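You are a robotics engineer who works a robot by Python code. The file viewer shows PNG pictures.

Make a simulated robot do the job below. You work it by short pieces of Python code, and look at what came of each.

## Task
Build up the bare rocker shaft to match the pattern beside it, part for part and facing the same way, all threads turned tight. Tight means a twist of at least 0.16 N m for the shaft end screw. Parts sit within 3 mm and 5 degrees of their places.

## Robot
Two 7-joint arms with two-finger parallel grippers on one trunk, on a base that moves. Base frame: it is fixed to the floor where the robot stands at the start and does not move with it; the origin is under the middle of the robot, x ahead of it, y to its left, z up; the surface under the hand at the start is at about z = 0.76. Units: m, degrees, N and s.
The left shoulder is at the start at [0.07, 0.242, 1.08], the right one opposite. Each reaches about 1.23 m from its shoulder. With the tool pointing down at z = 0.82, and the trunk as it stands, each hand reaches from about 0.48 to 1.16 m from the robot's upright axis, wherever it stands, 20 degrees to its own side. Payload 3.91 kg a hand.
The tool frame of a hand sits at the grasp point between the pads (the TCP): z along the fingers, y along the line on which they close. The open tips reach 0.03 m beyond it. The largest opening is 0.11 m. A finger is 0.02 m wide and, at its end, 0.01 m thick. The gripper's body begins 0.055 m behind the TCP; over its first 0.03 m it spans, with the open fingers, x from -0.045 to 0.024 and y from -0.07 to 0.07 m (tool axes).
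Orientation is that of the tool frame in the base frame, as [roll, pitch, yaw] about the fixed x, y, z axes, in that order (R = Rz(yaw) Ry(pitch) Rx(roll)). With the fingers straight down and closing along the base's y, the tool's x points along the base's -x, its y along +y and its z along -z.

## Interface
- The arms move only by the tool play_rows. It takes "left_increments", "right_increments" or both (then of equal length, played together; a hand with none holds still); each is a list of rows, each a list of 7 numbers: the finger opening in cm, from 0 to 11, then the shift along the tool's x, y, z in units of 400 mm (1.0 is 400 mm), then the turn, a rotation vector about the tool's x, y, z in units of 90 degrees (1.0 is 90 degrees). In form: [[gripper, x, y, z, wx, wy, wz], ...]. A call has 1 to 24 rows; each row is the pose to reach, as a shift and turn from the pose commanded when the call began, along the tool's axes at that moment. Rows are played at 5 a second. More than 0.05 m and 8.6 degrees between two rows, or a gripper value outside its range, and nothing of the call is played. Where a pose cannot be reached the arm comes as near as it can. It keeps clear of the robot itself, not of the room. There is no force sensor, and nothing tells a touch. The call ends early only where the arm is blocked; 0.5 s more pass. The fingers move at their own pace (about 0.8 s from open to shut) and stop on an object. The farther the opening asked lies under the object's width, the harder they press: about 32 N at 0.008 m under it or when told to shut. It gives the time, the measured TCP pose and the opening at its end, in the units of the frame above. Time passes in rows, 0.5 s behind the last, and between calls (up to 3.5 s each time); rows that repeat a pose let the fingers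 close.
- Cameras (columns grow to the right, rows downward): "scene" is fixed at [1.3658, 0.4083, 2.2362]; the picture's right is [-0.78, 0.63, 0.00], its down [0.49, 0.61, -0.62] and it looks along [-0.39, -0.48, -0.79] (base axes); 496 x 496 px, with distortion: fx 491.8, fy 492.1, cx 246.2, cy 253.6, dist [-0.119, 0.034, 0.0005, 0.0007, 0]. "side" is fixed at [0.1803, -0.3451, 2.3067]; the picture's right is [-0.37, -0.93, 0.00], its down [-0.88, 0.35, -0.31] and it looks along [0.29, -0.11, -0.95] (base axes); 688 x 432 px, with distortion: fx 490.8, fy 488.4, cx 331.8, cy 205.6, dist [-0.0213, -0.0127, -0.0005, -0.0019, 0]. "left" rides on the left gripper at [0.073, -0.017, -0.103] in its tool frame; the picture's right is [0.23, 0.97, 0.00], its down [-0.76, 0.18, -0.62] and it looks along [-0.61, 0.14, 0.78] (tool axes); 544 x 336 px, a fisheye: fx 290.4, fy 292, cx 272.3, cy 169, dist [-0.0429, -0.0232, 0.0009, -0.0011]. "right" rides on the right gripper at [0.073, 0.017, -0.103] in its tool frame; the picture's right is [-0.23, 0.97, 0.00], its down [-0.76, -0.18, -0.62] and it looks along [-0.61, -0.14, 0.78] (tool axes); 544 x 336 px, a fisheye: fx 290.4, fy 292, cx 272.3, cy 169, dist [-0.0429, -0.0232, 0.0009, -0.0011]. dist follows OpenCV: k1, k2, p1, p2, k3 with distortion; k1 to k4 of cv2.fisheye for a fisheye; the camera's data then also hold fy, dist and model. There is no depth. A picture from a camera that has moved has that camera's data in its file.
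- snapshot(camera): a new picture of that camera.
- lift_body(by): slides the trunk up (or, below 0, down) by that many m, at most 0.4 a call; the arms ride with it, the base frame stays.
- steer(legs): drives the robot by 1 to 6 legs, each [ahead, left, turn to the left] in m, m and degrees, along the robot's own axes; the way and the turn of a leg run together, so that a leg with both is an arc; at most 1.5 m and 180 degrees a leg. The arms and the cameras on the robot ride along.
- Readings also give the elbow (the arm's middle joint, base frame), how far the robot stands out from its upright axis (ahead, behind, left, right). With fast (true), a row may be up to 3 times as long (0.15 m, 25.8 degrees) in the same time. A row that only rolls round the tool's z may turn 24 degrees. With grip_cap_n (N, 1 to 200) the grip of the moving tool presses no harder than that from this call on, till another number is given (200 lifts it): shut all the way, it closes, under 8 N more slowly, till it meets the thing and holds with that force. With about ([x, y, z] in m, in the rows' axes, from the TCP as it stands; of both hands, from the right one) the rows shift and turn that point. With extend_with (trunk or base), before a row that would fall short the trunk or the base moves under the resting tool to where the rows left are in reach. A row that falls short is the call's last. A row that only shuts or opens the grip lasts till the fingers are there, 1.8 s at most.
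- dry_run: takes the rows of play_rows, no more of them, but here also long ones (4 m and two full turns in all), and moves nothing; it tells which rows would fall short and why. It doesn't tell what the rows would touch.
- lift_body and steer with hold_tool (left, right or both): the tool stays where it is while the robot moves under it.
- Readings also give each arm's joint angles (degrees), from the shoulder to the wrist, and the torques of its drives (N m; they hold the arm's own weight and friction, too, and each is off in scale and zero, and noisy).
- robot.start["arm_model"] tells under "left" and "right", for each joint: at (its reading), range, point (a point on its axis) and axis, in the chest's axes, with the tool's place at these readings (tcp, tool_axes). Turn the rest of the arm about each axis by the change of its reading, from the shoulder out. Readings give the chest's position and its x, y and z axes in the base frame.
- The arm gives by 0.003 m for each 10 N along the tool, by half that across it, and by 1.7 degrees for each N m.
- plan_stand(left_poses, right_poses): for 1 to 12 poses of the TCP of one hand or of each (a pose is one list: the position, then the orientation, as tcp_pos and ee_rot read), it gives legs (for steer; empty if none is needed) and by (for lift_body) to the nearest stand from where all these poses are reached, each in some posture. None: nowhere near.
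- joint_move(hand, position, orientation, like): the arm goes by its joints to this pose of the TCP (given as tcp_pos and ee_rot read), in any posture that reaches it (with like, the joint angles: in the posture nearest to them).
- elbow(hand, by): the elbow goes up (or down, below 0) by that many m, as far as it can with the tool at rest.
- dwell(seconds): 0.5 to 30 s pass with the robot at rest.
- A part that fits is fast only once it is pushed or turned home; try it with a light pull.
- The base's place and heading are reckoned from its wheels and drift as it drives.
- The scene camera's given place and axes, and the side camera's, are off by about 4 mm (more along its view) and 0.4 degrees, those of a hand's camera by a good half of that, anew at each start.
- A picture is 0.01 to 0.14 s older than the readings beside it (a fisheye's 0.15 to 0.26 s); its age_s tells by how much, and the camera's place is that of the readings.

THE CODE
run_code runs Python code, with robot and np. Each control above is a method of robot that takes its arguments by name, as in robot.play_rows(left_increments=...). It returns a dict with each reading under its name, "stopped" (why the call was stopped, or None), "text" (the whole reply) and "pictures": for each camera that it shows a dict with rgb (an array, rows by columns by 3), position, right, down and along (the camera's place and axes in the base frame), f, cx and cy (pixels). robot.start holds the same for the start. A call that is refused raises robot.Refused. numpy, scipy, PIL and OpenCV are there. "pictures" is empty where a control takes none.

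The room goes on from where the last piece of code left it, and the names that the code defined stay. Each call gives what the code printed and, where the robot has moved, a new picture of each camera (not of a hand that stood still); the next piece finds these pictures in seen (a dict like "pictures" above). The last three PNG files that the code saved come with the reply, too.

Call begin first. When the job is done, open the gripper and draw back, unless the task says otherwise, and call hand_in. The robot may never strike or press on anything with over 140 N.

Request:
begin()

```text
The code runs in /workdir/runs/start0.
time: 0.0
left_tcp_pos: [0.8894, -0.0552, 1.1867]
left_ee_rot: [179.9, 0.0, 179.9]
left_grip_width: 0.1103
left_joint angles: [105.9, 12.6, -80.9, 66.6, -80.7, 107.0, -123.4]
left_joint torques: [45.7, -0.82, 10.77, -5.14, -0.39, -0.4, 0.18]
left_elbow: [0.5857, 0.3253, 1.2307]
right_tcp_pos: [0.5314, -0.7347, 1.1522]
right_ee_rot: [179.8, 0.0, -179.9]
right_grip_width: 0.1101
right_joint angles: [93.7, 1.5, 63.2, 101.7, -99.2, -115.3, -106.0]
right_joint torques: [43.36, -3.49, -16.48, -0.31, 0.17, -0.25, -0.32]
right_elbow: [0.6066, -0.2868, 1.131]
trunk travel left (down, up): [-0.525, 0.415]
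robot x, y, heading: [-0.0017, -0.0023, 0.2]
stands out: [0.952, 0.27, 0.413, 0.803]
chest position: [0.0118, -0.0024, 1.0791]
chest axes: [[0.9999, 0.0, -0.0112], [0.0, 1.0, 0.0023], [0.0112, -0.0023, 0.9999]]
at 0 s; pictures: scene, right, left, side
```

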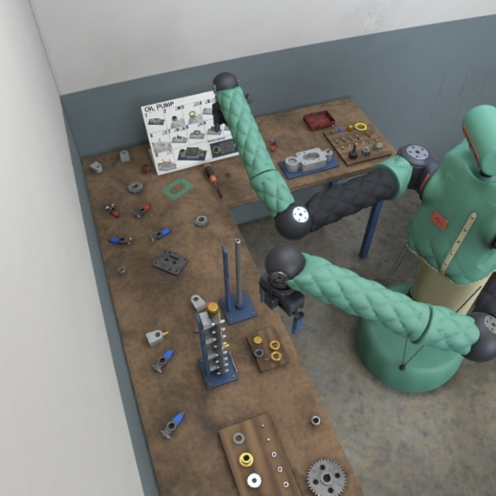

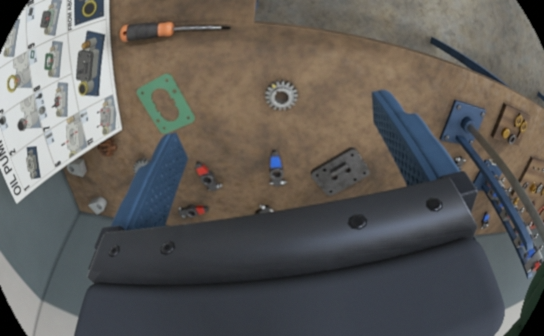

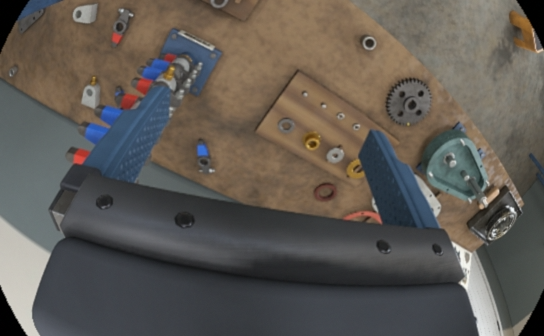

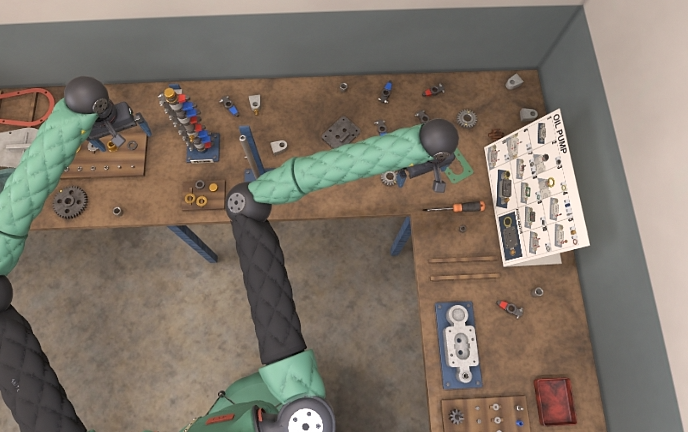

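```python
import numpy as np, cv2, json
from PIL import Image
s=robot.start
print(s.keys())
print(s['arm_model'])
for k,p in s['pictures'].items():
    print(k,{a:b for a,b in p.items() if a!='rgb'})
def up(img,box,f,name):
    x0,y0,x1,y1=box
    im=Image.fromarray(img[y0:y1,x0:x1]).resize((int((x1-x0)*f),int((y1-y0)*f)),Image.BICUBIC)
    im.save(name)
up(s['pictures']['scene']['rgb'],(70,130,330,496),3.5,'a.png')
up(s['pictures']['side']['rgb'],(130,60,560,260),3.5,'b.png')
```

```text
dict_keys(['stopped', 'text', 'time', 'left_tcp_pos', 'left_ee_rot', 'left_grip_width', 'left_joint angles', 'left_joint torques', 'left_elbow', 'right_tcp_pos', 'right_ee_rot', 'right_grip_width', 'right_joint angles', 'right_joint torques', 'right_elbow', 'trunk travel left (down, up)', 'robot x, y, heading', 'stands out', 'chest position', 'chest axes', 'pictures', 'arm_model'])
{'left': {'at': [105.9, 12.63, -80.94, 66.65, -80.74, 107.05, -123.38], 'range': [[-66.0, 170.0], [-23.0, 147.0], [-147.0, 147.0], [2.0, 144.0], [-164.0, 164.0], [-115.0, 115.0], [-172.0, 172.0]], 'point': [[0.0579, 0.1583, 0.0011], [0.0579, 0.245, 0.0009], [0.2096, 0.2805, 0.0459], [0.5698, 0.3278, 0.1588], [0.6823, 0.2221, 0.2141], [0.8587, -0.0486, 0.3184], [0.8599, -0.0488, 0.2634]], 'axis': [[0.0, -1.0, 0.0023], [-0.2847, 0.0022, 0.9586], [-0.9354, -0.2193, -0.2773], [0.3142, -0.1559, -0.9365], [-0.5196, 0.7973, -0.307], [0.8347, 0.5504, 0.0166], [-0.0218, 0.003, 0.9998]], 'slides': [False, False, False, False, False, False, False], 'tcp': [0.8628, -0.0492, 0.1284], 'tool_axes': [[-0.9998, -0.0002, -0.0218], [-0.0001, 1.0, -0.003], [0.0218, -0.003, -0.9998]]}, 'right': {'at': [93.74, 1.46, 63.18, 101.74, -99.21, -115.34, -106.01], 'range': [[-66.0, 170.0], [-23.0, 147.0], [-147.0, 147.0], [2.0, 144.0],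 [-164.0, 164.0], [-115.0, 115.0], [-172.0, 172.0]], 'point': [[0.0579, -0.1534, 0.0018], [0.0579, -0.24, 0.002], [0.2196, -0.2442, 0.0144], [0.5948, -0.2868, 0.06], [0.5892, -0.433, 0.1341], [0.5014, -0.7274, 0.2785], [0.5026, -0.7276, 0.2235]], 'axis': [[0.0, -1.0, 0.0023], [0.0764, -0.0023, -0.9971], [0.9968, -0.0253, 0.0764], [0.0567, -0.4531, -0.8896], [-0.2588, -0.8673, 0.4252], [-0.9609, 0.276, -0.0219], [0.0218, -0.0033, -0.9998]], 'slides': [False, False, False, False, False, False, False], 'tcp': [0.5055, -0.7281, 0.0885], 'tool_axes': [[-0.9998, 0.0002, -0.0218], [0.0003, 1.0, -0.0033], [0.0218, -0.0033, -0.9998]]}}
scene {'position': array([1.3658, 0.4083, 2.2362]), 'right': array([-0.7767,  0.6298,  0.    ]), 'down': array([ 0.4945,  0.6098, -0.6194]), 'along': array([-0.3901, -0.4811, -0.7851]), 'f': 491.8, 'cx': 246.2, 'cy': 253.6, 'fy': 492.1, 'dist': array([-0.119 ,  0.034 ,  0.0005,  0.0007,  0.    ]), 'model': 'radial', 'age_s': 0.097}
right {'position': array([ 0.459 , -0.7152,  1.2535]), 'right': array([0.2275, 0.9738, 0.001 ]), 'down': array([ 0.7616, -0.1786,  0.623 ]), 'along': array([ 0.6068, -0.141 , -0.7822]), 'f': 290.4, 'cx': 272.3, 'cy': 169.0, 'fy': 292.0, 'dist': array([-0.0429, -0.0232,  0.0009, -0.0011]), 'model': 'fisheye', 'age_s': 0.19}
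left {'position': array([ 0.8165, -0.0713,  1.2902]), 'right': array([-0.2265,  0.974 ,  0.0024]), 'down': array([0.7627, 0.1759, 0.6224]), 'along': array([ 0.6058,  0.1429, -0.7827]), 'f': 290.4, 'cx': 272.3, 'cy': 169.0, 'fy': 292.0, 'dist': array([-0.0429, -0.0232,  0.0009, -0.0011]), 'model': 'fisheye', 'age_s': 0.18}
side {'position': array([ 0.1803, -0.3451,  2.3067]), 'right': array([-0.3659, -0.9306,  0.    ]), 'down': array([-0.8847,  0.3479, -0.3105]), 'along': array([ 0.2889, -0.1136, -0.9506]), 'f': 490.8, 'cx': 331.8, 'cy': 205.6, 'fy': 488.4, 'dist': array([-0.0213, -0.0127, -0.0005, -0.0019,  0.    ]), 'model': 'radial', 'age_s': 0.075}
at 0 s; pictures: a.png, b.png
```

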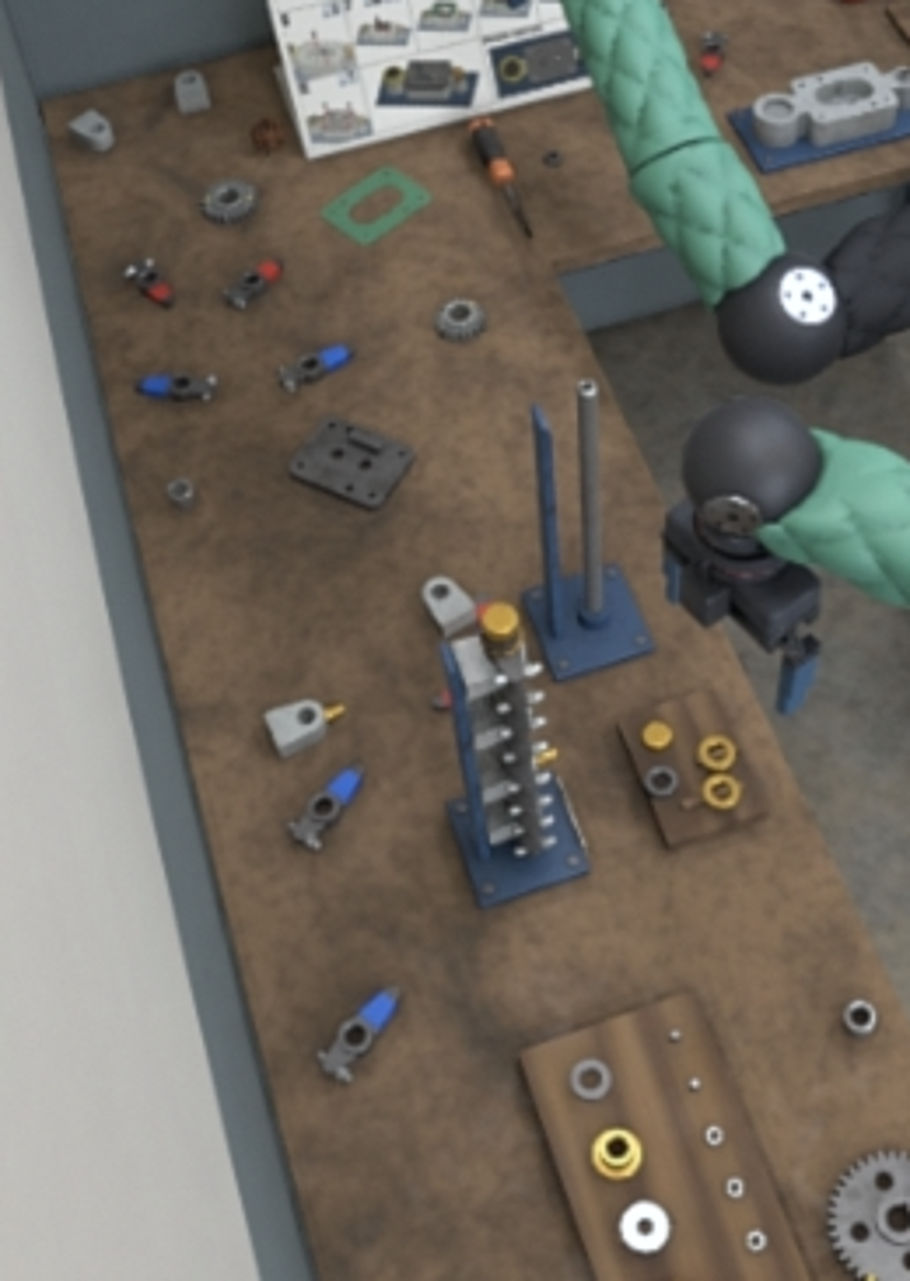

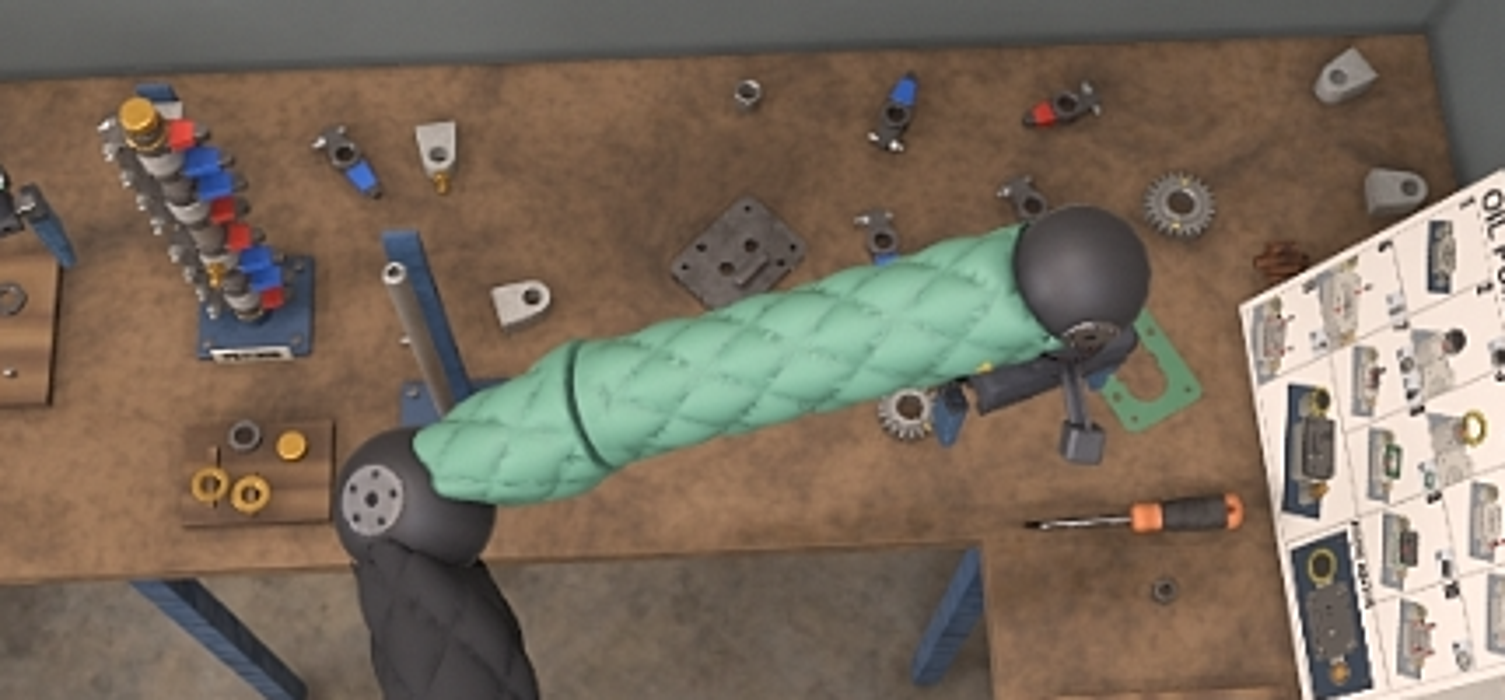

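```python
from scipy.spatial.transform import Rotation as Rot
from PIL import ImageDraw
def Kmat(p): return np.array([[p['f'],0,p['cx']],[0,p['fy'],p['cy']],[0,0,1.]])
def Rc(p):
    M=np.array([p['right'],p['down'],p['along']]).T
    u,_,vt=np.linalg.svd(M); return u@vt
def ray(p,uv):
    uv=np.array(uv,float).reshape(-1,1,2)
    if p['model']=='fisheye': n=cv2.fisheye.undistortPoints(uv,Kmat(p),np.array(p['dist'],float))
    else: n=cv2.undistortPoints(uv,Kmat(p),np.array(p['dist'],float))
    n=n.reshape(-1,2); d=np.c_[n,np.ones(len(n))]@Rc(p).T
    return d/np.linalg.norm(d,axis=1)[:,None]
def onz(p,uv,z):
    d=ray(p,uv); t=(z-p['position'][2])/d[:,2]
    r=p['position']+d*t[:,None]
    return r[0] if len(r)==1 else r
def proj(p,X):
    X=np.array(X,float).reshape(-1,3); c=(X-p['position'])@Rc(p)
    if p['model']=='fisheye':
        r=np.hypot(c[:,0],c[:,1]); th=np.arctan2(r,c[:,2]); k=p['dist']
        td=th*(1+k[0]*th**2+k[1]*th**4+k[2]*th**6+k[3]*th**8)
        s=td/np.maximum(r,1e-12)
        return np.c_[p['f']*c[:,0]*s+p['cx'],p['fy']*c[:,1]*s+p['cy']]
    u,_=cv2.projectPoints(c,np.zeros(3),np.zeros(3),Kmat(p),np.array(p['dist'],float)); return u.reshape(-1,2)
def tri(obs):
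    A=np.zeros((3,3));b=np.zeros(3)
    for p,uv in obs:
        d=ray(p,uv)[0]; M=np.eye(3)-np.outer(d,d); A+=M; b+=M@p['position']
    X=np.linalg.solve(A,b)
    return X,[np.round(proj(p,X)[0]-uv,1) for p,uv in obs]
np.set_printoptions(precision=4,suppress=True,linewidth=150)
P0=s['pictures']
sc=lambda x,y:(70+x/3.5-.5,130+y/3.5-.5)
sd=lambda x,y:(130+x/3.5-.5,60+y/3.5-.5)
print('bare top',tri([(P0['scene'],sc(588,388)),(P0['side'],sd(394,271))]))
print('pattern top',tri([(P0['scene'],sc(499,618)),(P0['side'],sd(140,113))]))
print('screw',tri([(P0['scene'],sc(656,734)),(P0['side'],sd(291,444))]))
print('cover',tri([(P0['scene'],sc(376,507)),(P0['side'],sd(672,268))]))
for n,uv in dict(e1=(0,585),e2=(980,540),w1=(0,80),w2=(1425,38),ped1=(535,297),ped2=(438,153),ped3=(1340,75),ped4=(1408,188),blue1=(345,153),blue2=(897,112),blue3=(880,240),red1=(1066,103),red2=(1030,205),spacer=(748,93),tray=(245,434),patb=(250,305)).items():
    print(n,onz(P0['side'],sd(*uv),0.77))
```

```text
bare top (array([ 0.8036, -0.3318,  1.1243]), [array([-1.3, -0.6]), array([-0.9,  1.3])])
pattern top (array([ 1.0009, -0.1907,  1.1343]), [array([-1.4, -0.6]), array([-0.8,  1.2])])
screw (array([ 0.8468, -0.1817,  0.7852]), [array([-1.2, -0.4]), array([-0.8,  1. ])])
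cover (array([ 0.8966, -0.5855,  0.7628]), [array([-1.2, -0.6]), array([-0.8,  1.3])])
e1 [0.8207 0.1103 0.77  ]
e2 [ 0.5277 -0.7556  0.77  ]
w1 [ 1.3508 -0.0226  0.77  ]
w2 [ 0.859  -1.4166  0.77  ]
ped1 [ 0.9164 -0.4522  0.77  ]
ped2 [ 1.1036 -0.415   0.77  ]
ped3 [ 0.8516 -1.3115  0.77  ]
ped4 [ 0.7095 -1.3134  0.77  ]
blue1 [ 1.1381 -0.3275  0.77  ]
blue2 [ 0.9777 -0.8661  0.77  ]
blue3 [ 0.85   -0.7921  0.77  ]
red1 [ 0.9244 -1.0318  0.77  ]
red2 [ 0.8311 -0.9478  0.77  ]
spacer [ 1.0538 -0.7327  0.77  ]
tray [ 0.8819 -0.1457  0.77  ]
patb [ 1.0106 -0.1893  0.77  ]
at 0 s; pictures: none, as the robot has not moved
```

```python
ST=dict(robot.start)
def upd(r):
    global ST,LAST
    LAST=r
    for k,v in r.items():
        if k!='pictures': ST[k]=v
    return r
def pose(h): return np.array(ST[h+'_tcp_pos'],float),Rot.from_euler('xyz',ST[h+'_ee_rot'],degrees=True).as_matrix()
GR={'left':11.0,'right':11.0}
def Rz(a): return Rot.from_euler('z',a,degrees=True).as_matrix()
def Ry(a): return Rot.from_euler('y',a,degrees=True).as_matrix()
def Rx(a): return Rot.from_euler('x',a,degrees=True).as_matrix()
R0=np.diag([-1.,1,-1])
def ori(az,tilt,roll=0):
    # az: heading of the approach, tilt from straight down; roll 0: camera under/behind, 180: camera on top
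    return Rz(az)@Ry(-tilt)@R0@Rz(roll)
def eul(R): return Rot.from_matrix(R).as_euler('xyz',degrees=True)
def mkrows(p0,R0_,poses,g):
    return [[float(g)]+list(R0_.T@(p-p0)/0.4)+list(Rot.from_matrix(R0_.T@R).as_rotvec(degrees=True)/90) for p,R in poses]
def interp(p0,Ra,p1,Rb,step,astep):
    rv=Rot.from_matrix(Ra.T@Rb).as_rotvec()
    n=int(max(1,np.ceil(np.linalg.norm(p1-p0)/step),np.ceil(np.degrees(np.linalg.norm(rv))/astep)))
    return [(p0+(p1-p0)*i/n,Ra@Rot.from_rotvec(rv*i/n).as_matrix()) for i in range(1,n+1)]
def play(h,rows,**kw):
    r=robot.play_rows(**{h+'_increments':rows},**kw); upd(r); GR[h]=rows[-1][0]
    if r['stopped']: print('STOPPED',r['stopped'])
    return r
def path(h,wps,step=0.04,astep=7.5):
    p,R=pose(h); L=[]
    for q,Q in wps:
        q=p if q is None else np.array(q,float); Q=R if Q is None else Q
        L+=interp(p,R,q,Q,step,astep); p,R=q,Q
    return L
def gow(h,wps,g=None,step=0.04,astep=7.5,**kw):
    g=GR[h] if g is None else g
    L=path(h,wps,step,astep); tgt=L[-1]
    while L:
        n=len(L); k=n if n<=24 else int(np.ceil(n/np.ceil(n/24)))
        p,R=pose(h); r=play(h,mkrows(p,R,L[:k],g),**kw)
        p,R=pose(h); e=np.linalg.norm(p-L[k-1][0]); L=L[k:]
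        if r['stopped'] or e>0.01:
            print('short',e,r['text']); raise RuntimeError('short')
    p,R=pose(h)
    return (p-tgt[0])*1000,np.degrees(np.linalg.norm(Rot.from_matrix(R.T@tgt[1]).as_rotvec()))
def go(h,p,R=None,**kw): return gow(h,[(p,R)],**kw)
def dry(h,wps,step=0.1,astep=20):
    L=path(h,wps,step,astep); p,R=pose(h)
    r=robot.dry_run(**{h+'_increments':mkrows(p,R,L,GR[h])}); return r['text']
def show(h=None):
    for k in ([h] if h else ['left','right']):
        print(k,ST[k+'_tcp_pos'],ST[k+'_ee_rot'],'w',ST[k+'_grip_width'],'q',ST[k+'_joint angles'],'elb',ST[k+'_elbow'])
def snap(c):
    r=robot.snapshot(camera=c); return r['pictures'][c]
AZ=-18.7
nB=Rz(AZ)@np.array([1.,0,0]); tB=Rz(AZ)@np.array([0,1.,0]); Z=np.array([0,0,1.])
PAT=np.array([1.001,-0.191,0]); SH=np.array([0.8036,-0.3318,0])
print(eul(ori(0,0)))
tp=PAT-0.17*nB+0.03*tB+1.03*Z
print(tp,dry('left',[(tp+0.15*Z,ori(AZ,50)),(tp,ori(AZ,55))]))
```

```text
[180.   0. 180.]
[ 0.8496 -0.1081  1.03  ] every row is in reach
at 0 s; pictures: scene, side
```

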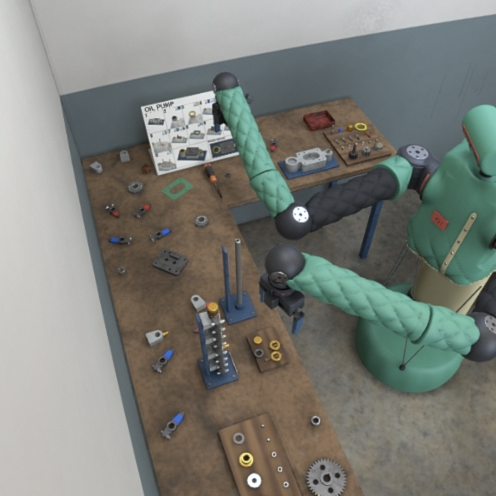

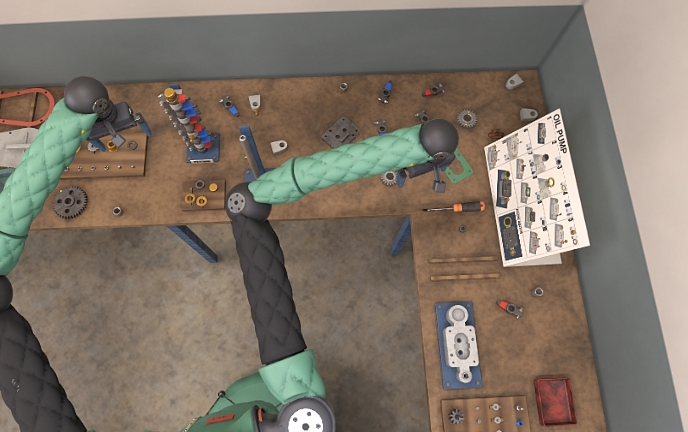

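```python
print(gow('left',[(tp+0.15*Z,ori(AZ,50)),(tp+0.05*Z,ori(AZ,55))]))
show('left')
V={}
V['p1']=snap('left')
def big(p,name,f=3,box=None):
    img=p['rgb']; box=box or (0,0,img.shape[1],img.shape[0]); up(img,box,f,name)
big(V['p1'],'a.png')
```

```text
(array([-0.5926, -0.5205,  1.    ]), np.float64(0.3560990560291206))
left [0.849, -0.1086, 1.081] [-179.6, 55.0, 161.9] w 0.1103 q [101.7, 24.0, -91.0, 104.2, -130.6, 67.5, -107.7] elb [0.5684, 0.4262, 1.1813]
at 3 s; pictures: scene, left, side, a.png
```

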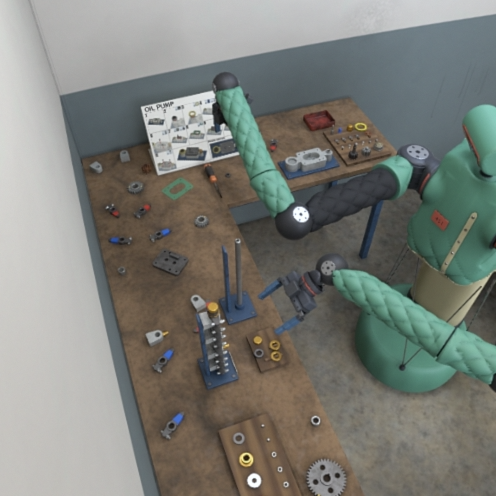

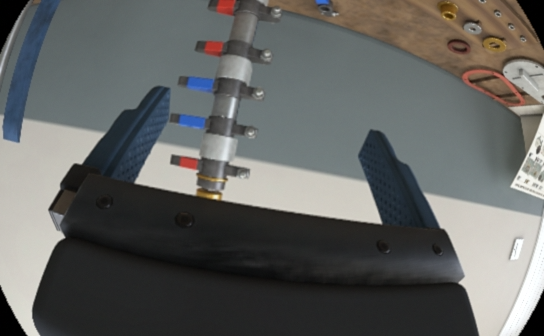

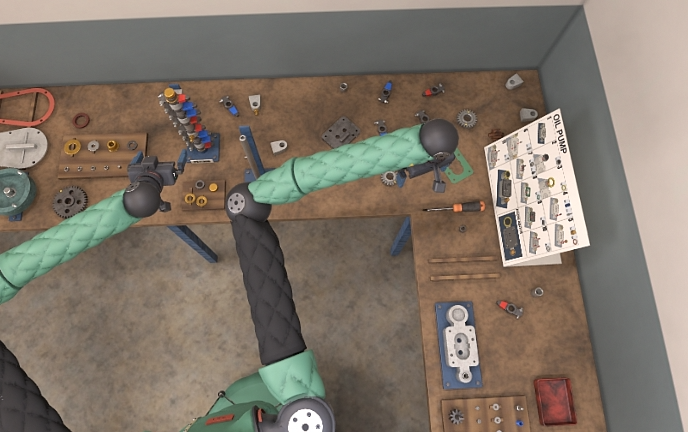

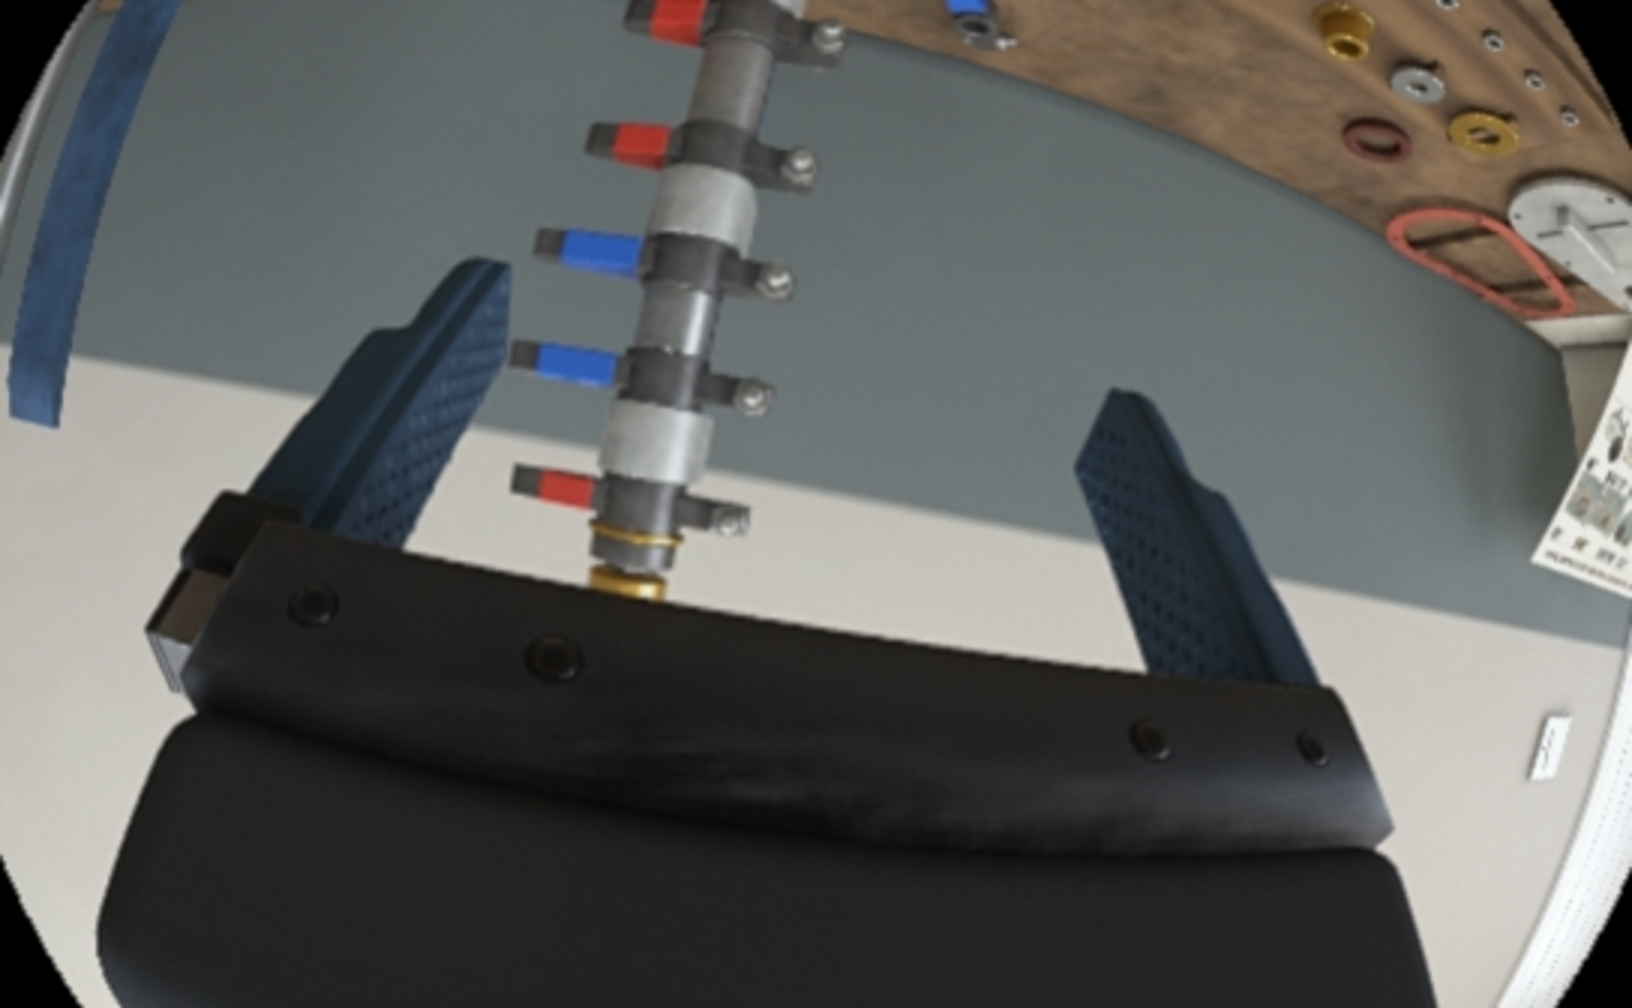

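```python
def rect(p,c,ex,ey,w,h,res=0.00025,grid=None,label=True):
    # picture of the plane through c; ex = picture right, ey = picture up; w,h in m
    c=np.array(c,float); W=int(round(w/res));H=int(round(h/res))
    xs=(np.arange(W)-W/2+.5)*res; ys=-(np.arange(H)-H/2+.5)*res
    X=c+xs[None,:,None]*ex+ys[:,None,None]*ey
    uv=proj(p,X.reshape(-1,3)).reshape(H,W,2).astype(np.float32)
    im=cv2.remap(p['rgb'],uv[...,0],uv[...,1],cv2.INTER_CUBIC)
    if grid:
        im=im.copy()
        for k in range(-int(w/2/grid),int(w/2/grid)+1):
            x=int(round(W/2+k*grid/res)); cv2.line(im,(x,0),(x,8),(255,255,0),1); cv2.line(im,(x,H-8),(x,H),(255,255,0),1)
            if label: cv2.putText(im,'%d'%round(k*grid*1000),(x-8,20),cv2.FONT_HERSHEY_PLAIN,0.8,(255,255,0),1)
        off=c[2] if abs(ey[2])>0.99 else 0
        for k in range(int(np.ceil((off-h/2)/grid)),int((off+h/2)/grid)+1):
            y=int(round(H/2-(k*grid-off)/res)); cv2.line(im,(0,y),(8,y),(255,255,0),1); cv2.line(im,(W-8,y),(W,y),(255,255,0),1)
            if label: cv2.putText(im,'%d'%round(k*grid*1000),(10,y+4),cv2.FONT_HERSHEY_PLAIN,0.8,(255,255,0),1)
    return im
def sv(ims,name,axis=1):
    if not isinstance(ims,list): ims=[ims]
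    Image.fromarray(np.concatenate(ims,axis)).save(name)
b0=PAT-0.10*nB+0.0*tB
for i,z in enumerate([1.15,1.07,0.99,0.91]):
    go('left',b0+z*Z,ori(AZ,55)); V['pa%d'%i]=snap('left')
show('left')
sv([rect(V['pa0'],PAT+1.085*Z,-tB,Z,0.16,0.13,0.0002,0.01),rect(V['pa1'],PAT+1.005*Z,-tB,Z,0.16,0.13,0.0002,0.01)],'a.png')
sv([rect(V['pa2'],PAT+0.925*Z,-tB,Z,0.16,0.13,0.0002,0.01),rect(V['pa3'],PAT+0.845*Z,-tB,Z,0.16,0.13,0.0002,0.01)],'b.png')
```

```text
left [0.906, -0.1569, 0.9108] [-179.8, 54.9, 161.3] w 0.1103 q [91.1, 17.4, -97.0, 94.2, -143.3, 59.8, -103.6] elb [0.5954, 0.3685, 1.0845]
at 8 s; pictures: scene, left, side, a.png, b.png
```

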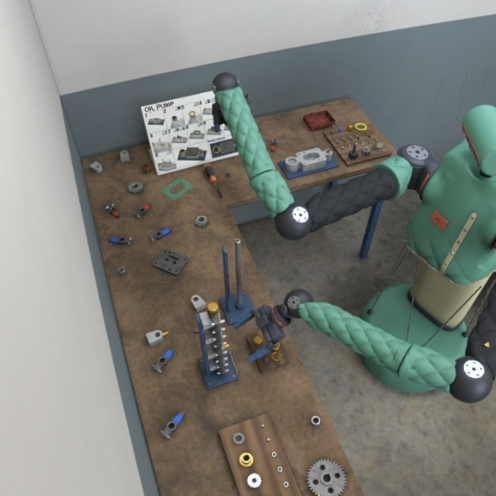

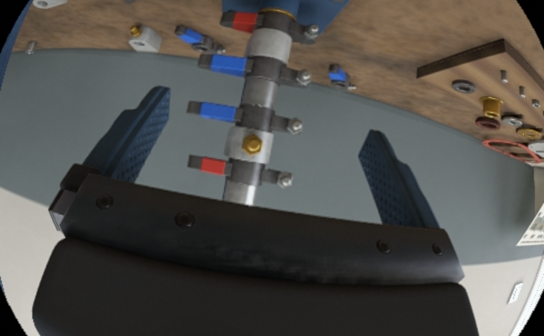

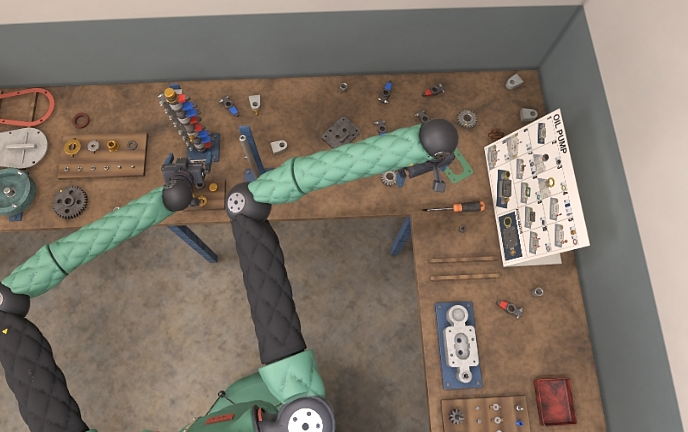

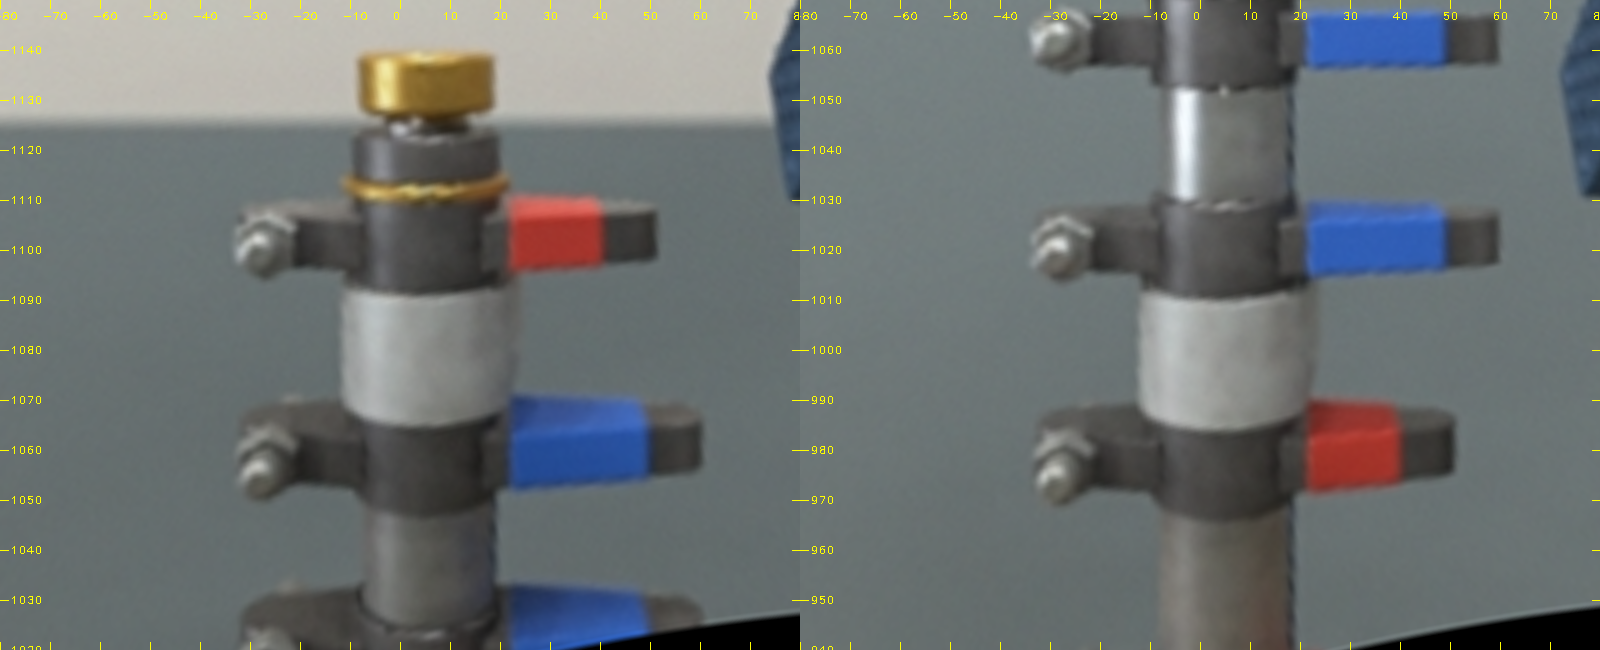

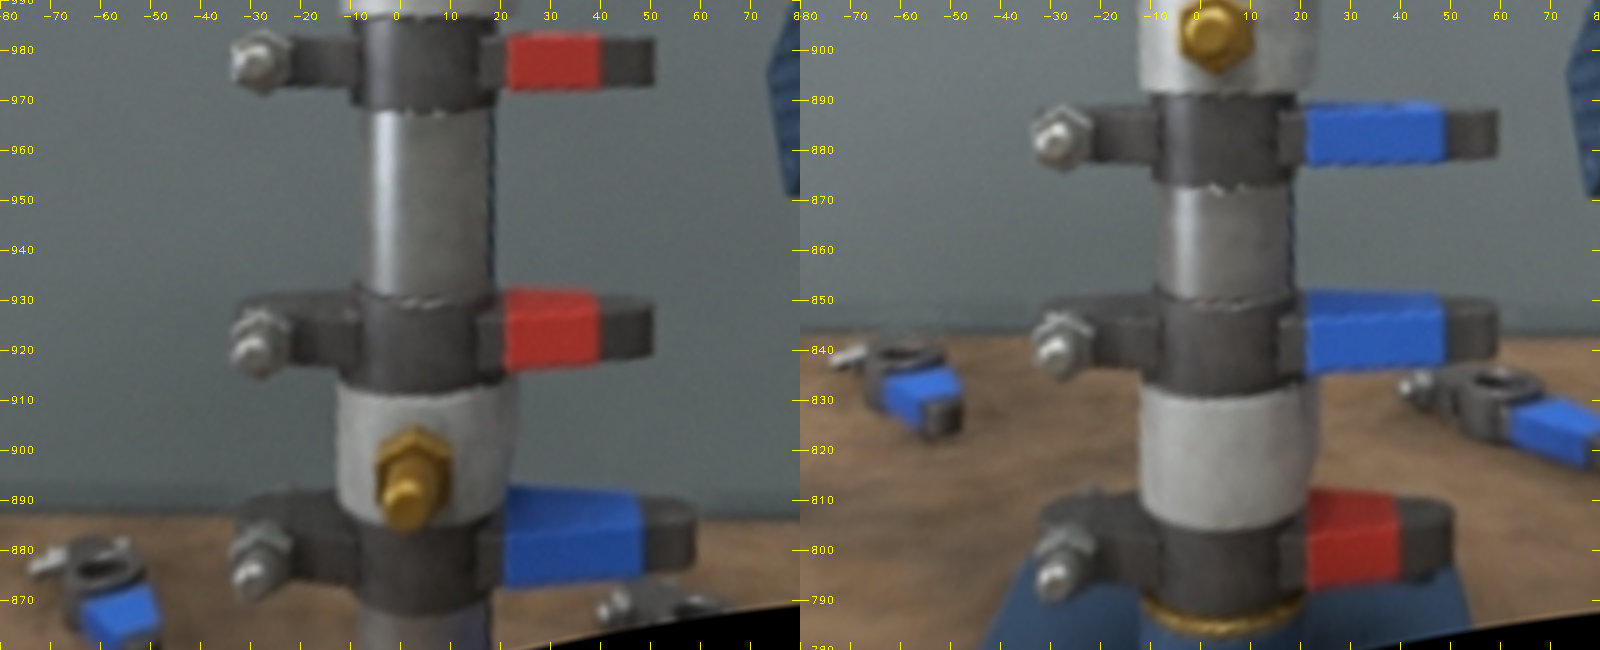

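```python
go('left',PAT-0.16*nB+0.88*Z,ori(AZ,35)); V['foot']=snap('left')
TR=np.array([0.85,-0.15,0.78])
go('left',TR+0.085*Z+0.01*nB,ori(AZ,0)); V['tray0']=snap('left')
show('left')
sv([rect(V['foot'],PAT+0.80*Z,-tB,Z,0.2,0.16,0.00025,0.01),rect(V['tray0'],TR,-tB,nB,0.2,0.16,0.00025,0.01)],'a.png')
big(V['tray0'],'b.png')
```

```text
left [0.859, -0.1542, 0.8639] [-179.8, 0.2, 161.4] w 0.1103 q [91.4, 8.9, -93.9, 74.9, -88.1, 86.2, -132.7] elb [0.6087, 0.2867, 1.0935]
at 11 s; pictures: scene, left, side, a.png, b.png
```

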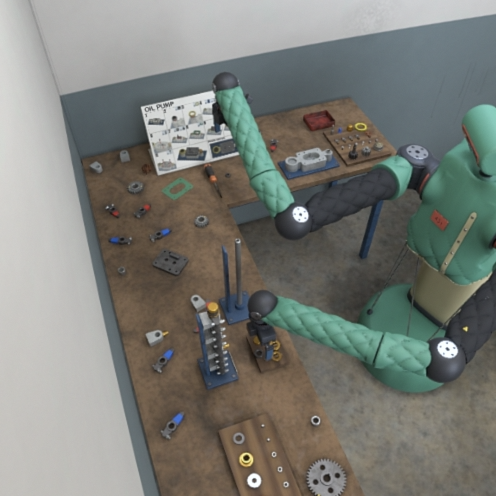

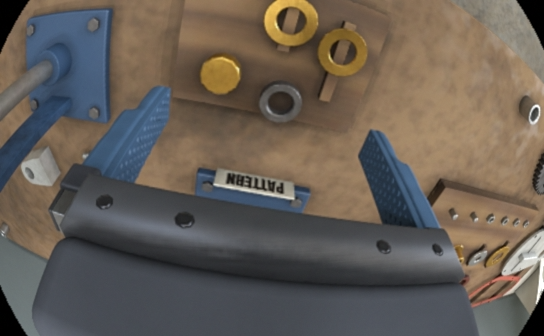

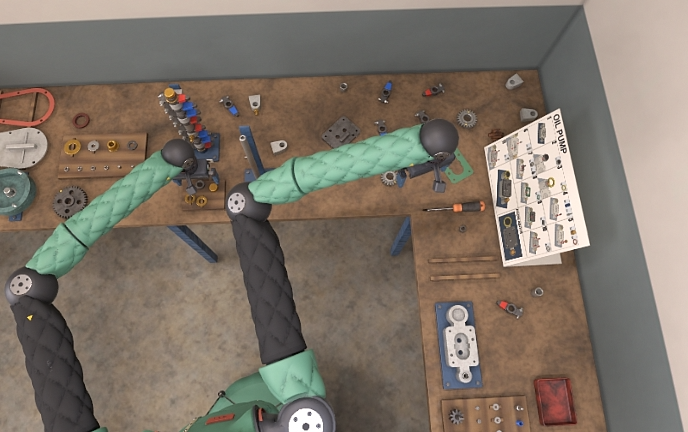

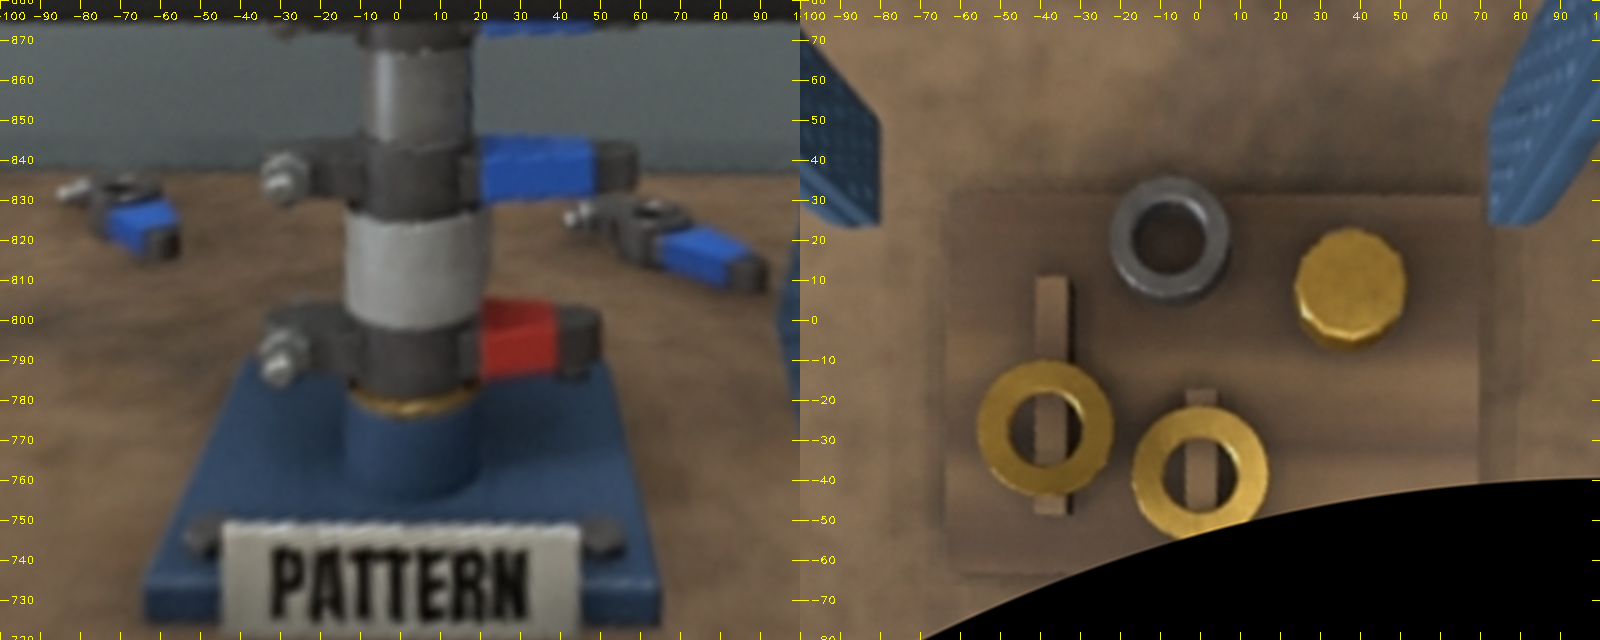

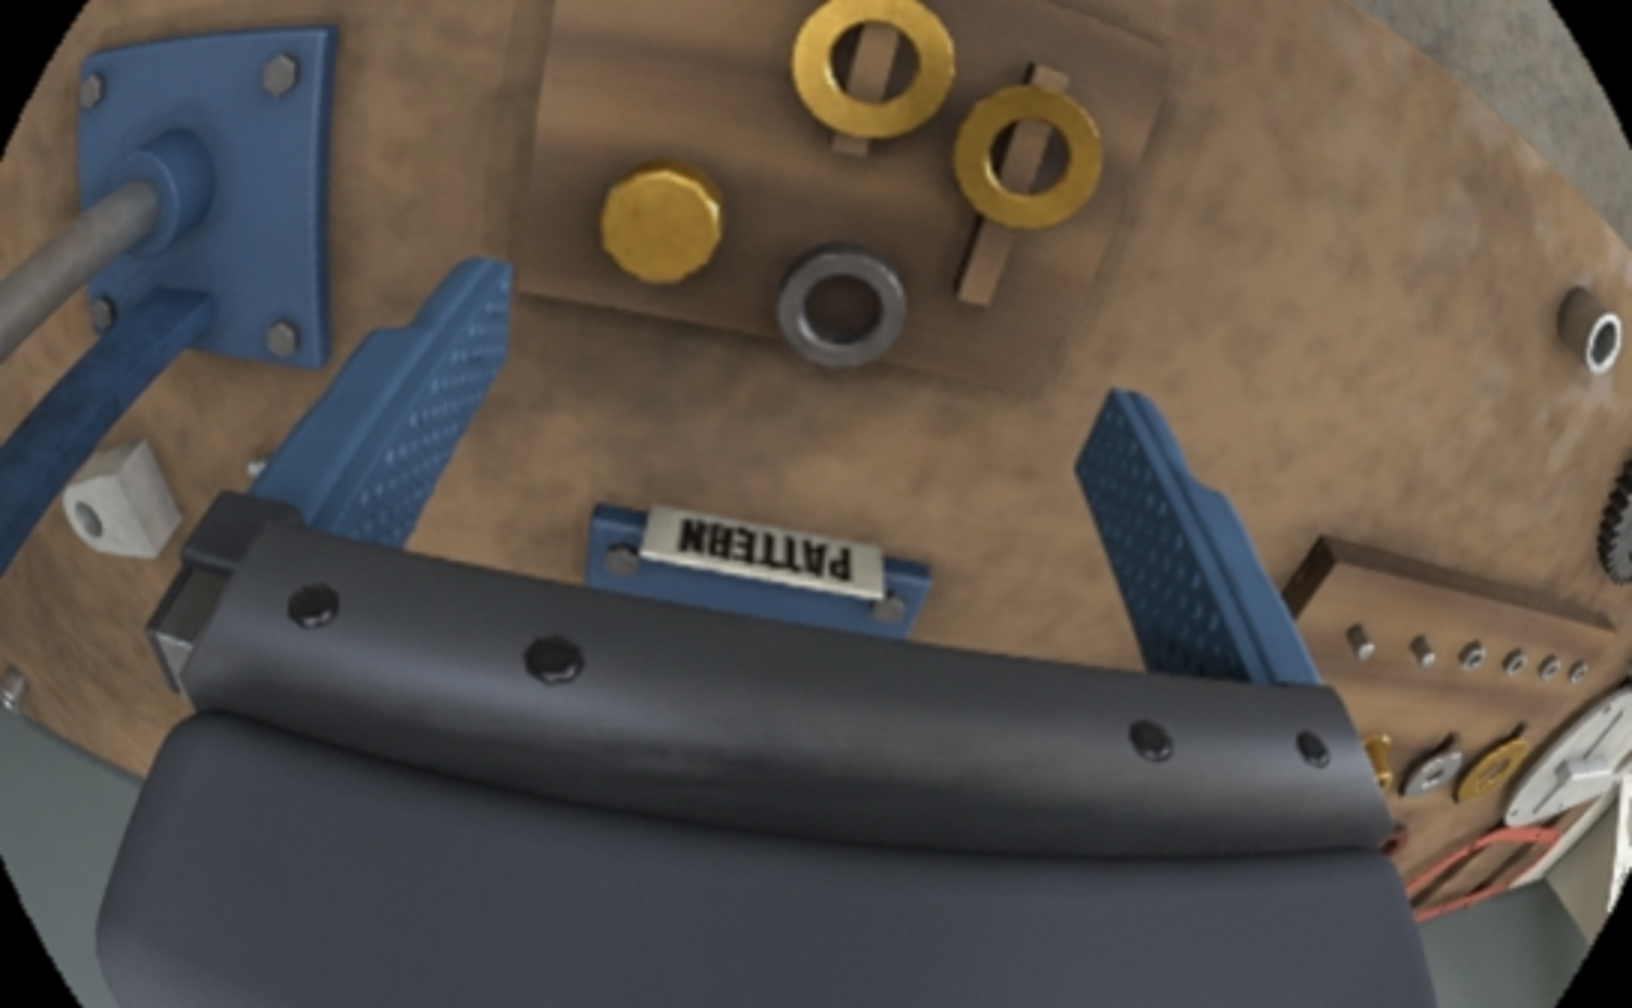

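```python
gow('left',[(TR+0.25*Z+0.05*tB,ori(AZ,0)),(PAT+0.16*tB-0.10*nB+1.15*Z,ori(AZ-45,35))])
print(dry('left',[(PAT+0.13*tB+1.15*Z,ori(AZ-80,45)),(PAT+0.13*tB+0.92*Z,ori(AZ-80,45))]))
show('left')
V['pq']=snap('left')
```

```text
short 0.05774005121300979 time: 13.5
left_tcp_pos: [0.929, -0.0387, 1.1108]
left_ee_rot: [-176.7, 23.6, 132.4]
left_grip_width: 0.1103
left_joint angles: [93.9, 21.0, -72.3, 77.7, -91.5, 85.2, -171.3]
left_joint torques: [45.62, -1.52, 11.86, -2.63, -0.35, -0.75, 0.24]
left_elbow: [0.5837, 0.4042, 1.1294]
left hand out of reach, approached as far as the arm can: row 11 (row 11: joint 7 at its end (1 is at the shoulder); short by 0.014 m and 5.0 degrees)
right_tcp_pos: [0.5307, -0.7337, 1.1525]
right_ee_rot: [179.8, -0.1, -179.9]
right_grip_width: 0.1101
right_joint angles: [93.6, 1.5, 63.4, 101.9, -99.1, -115.3, -106.1]
right_joint torques: [42.81, -4.07, -16.25, -0.56, 0.23, -0.21, -0.25]
right_elbow: [0.6087, -0.2887, 1.1334]
left joints allow a turn about the tool's z of: [0.0, -340.0]
trunk travel left (down, up): [-0.525, 0.415]
robot x, y, heading: [-0.0017, -0.0023, 0.2]
stands out: [0.991, 0.27, 0.496, 0.803]
chest position: [0.0127, -0.0015, 1.082]
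chest axes: [[0.9999, 0.0002, -0.011], [-0.0002, 1.0, 0.0017], [0.011, -0.0017, 0.9999]]
Traceback (most recent call last):
  File "code7", line 2, in <module>
    gow('left',[(TR+0.25*Z+0.05*tB,ori(AZ,0)),(PAT+0.16*tB-0.10*nB+1.15*Z,ori(AZ-45,35))])
    ~~~^^^^^^^^^^^^^^^^^^^^^^^^^^^^^^^^^^^^^^^^^^^^^^^^^^^^^^^^^^^^^^^^^^^^^^^^^^^^^^^^^^^
  File "code3", line 45, in gow
    print('short',e,r['text']); raise RuntimeError('short')
                                ^^^^^^^^^^^^^^^^^^^^^^^^^^^
RuntimeError: short
at 13 s; pictures: scene, left, side
```

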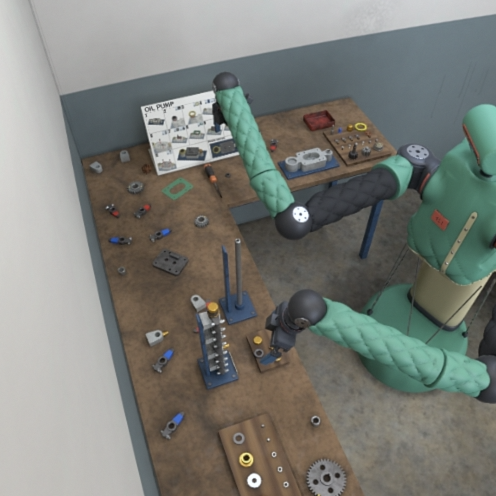

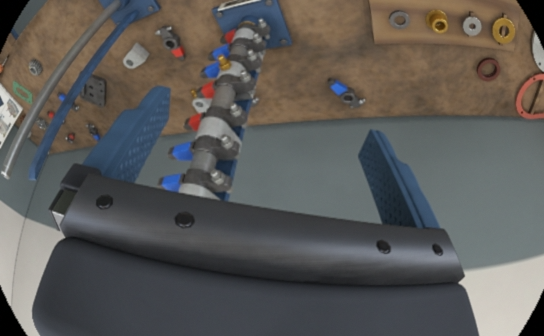

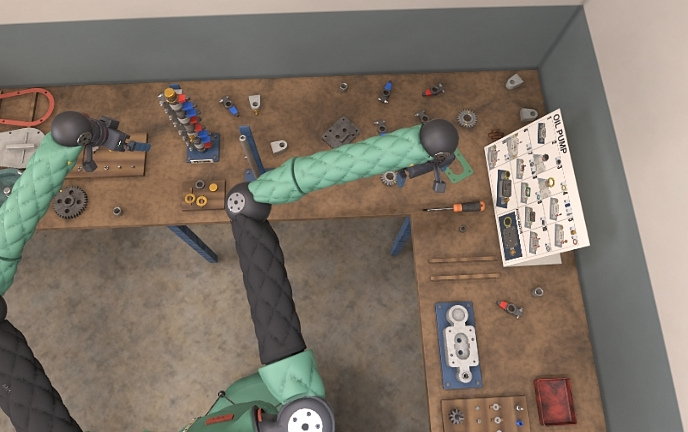

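```python
p,R=pose('left')
q=PAT+0.22*tB-0.06*nB+1.18*Z
gow('left',[(q,R@Rz(-90)),(q,R@Rz(-175))])
show('left')
wps=[(q,ori(AZ-60,50,180)),(PAT+0.15*tB-0.03*nB+1.10*Z,ori(AZ-70,75,180))]
print(dry('left',wps))
```

```text
left [1.0149, 0.0393, 1.1803] [178.6, -23.7, -52.9] w 0.1103 q [98.8, 18.6, -71.3, 59.5, -88.2, 89.1, -10.8] elb [0.5877, 0.3828, 1.1757]
every row is in reach
at 19 s; pictures: scene, left, side
```

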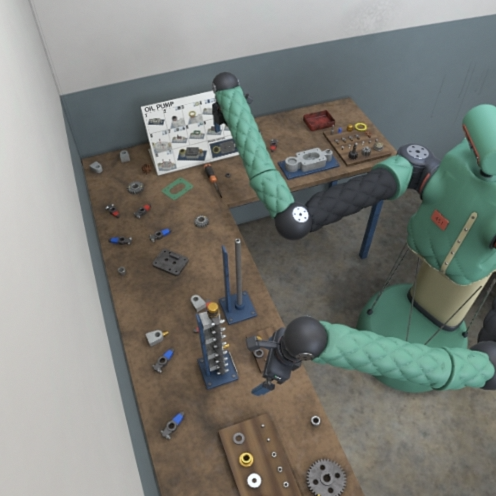

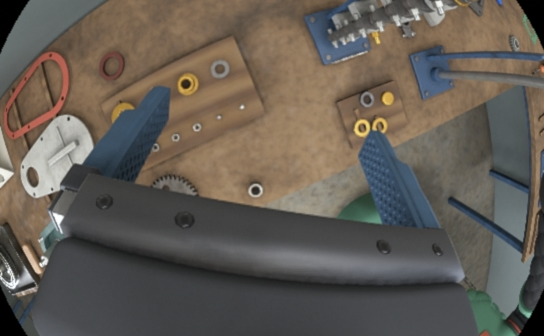

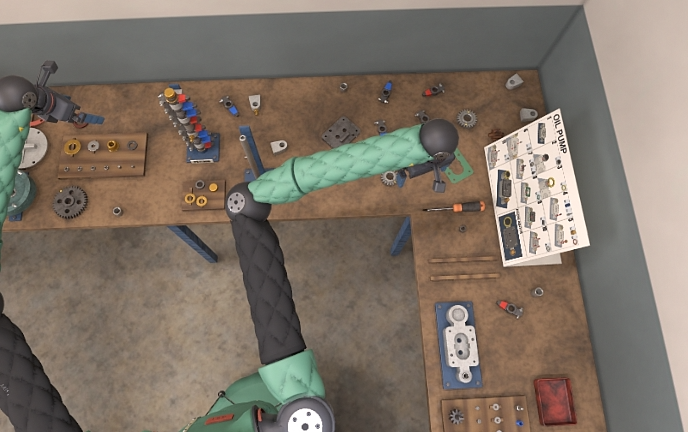

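```python
gow('left',wps); V['ps0']=snap('left')
print(dry('left',[(PAT+0.12*tB-0.0*nB+1.08*Z,ori(AZ-80,85,180)),(PAT+0.12*tB-0.0*nB+0.92*Z,ori(AZ-80,85,180))]))
go('left',PAT+0.12*tB+1.08*Z,ori(AZ-80,85,180)); V['ps1']=snap('left')
go('left',PAT+0.12*tB+0.93*Z,ori(AZ-80,85,180)); V['ps2']=snap('left')
show('left')
sv([rect(V['ps1'],PAT+1.06*Z,-nB,Z,0.16,0.2,0.0002,0.01),rect(V['ps2'],PAT+0.88*Z,-nB,Z,0.16,0.2,0.0002,0.01)],'a.png')
big(V['ps0'],'b.png')
```

```text
every row is in reach
left [1.0389, -0.0783, 0.9274] [176.9, -85.1, -95.4] w 0.1103 q [68.4, 5.4, -42.1, 40.3, -56.0, 78.0, -80.3] elb [0.5848, 0.2681, 0.9102]
at 24 s; pictures: scene, left, side, a.png, b.png
```

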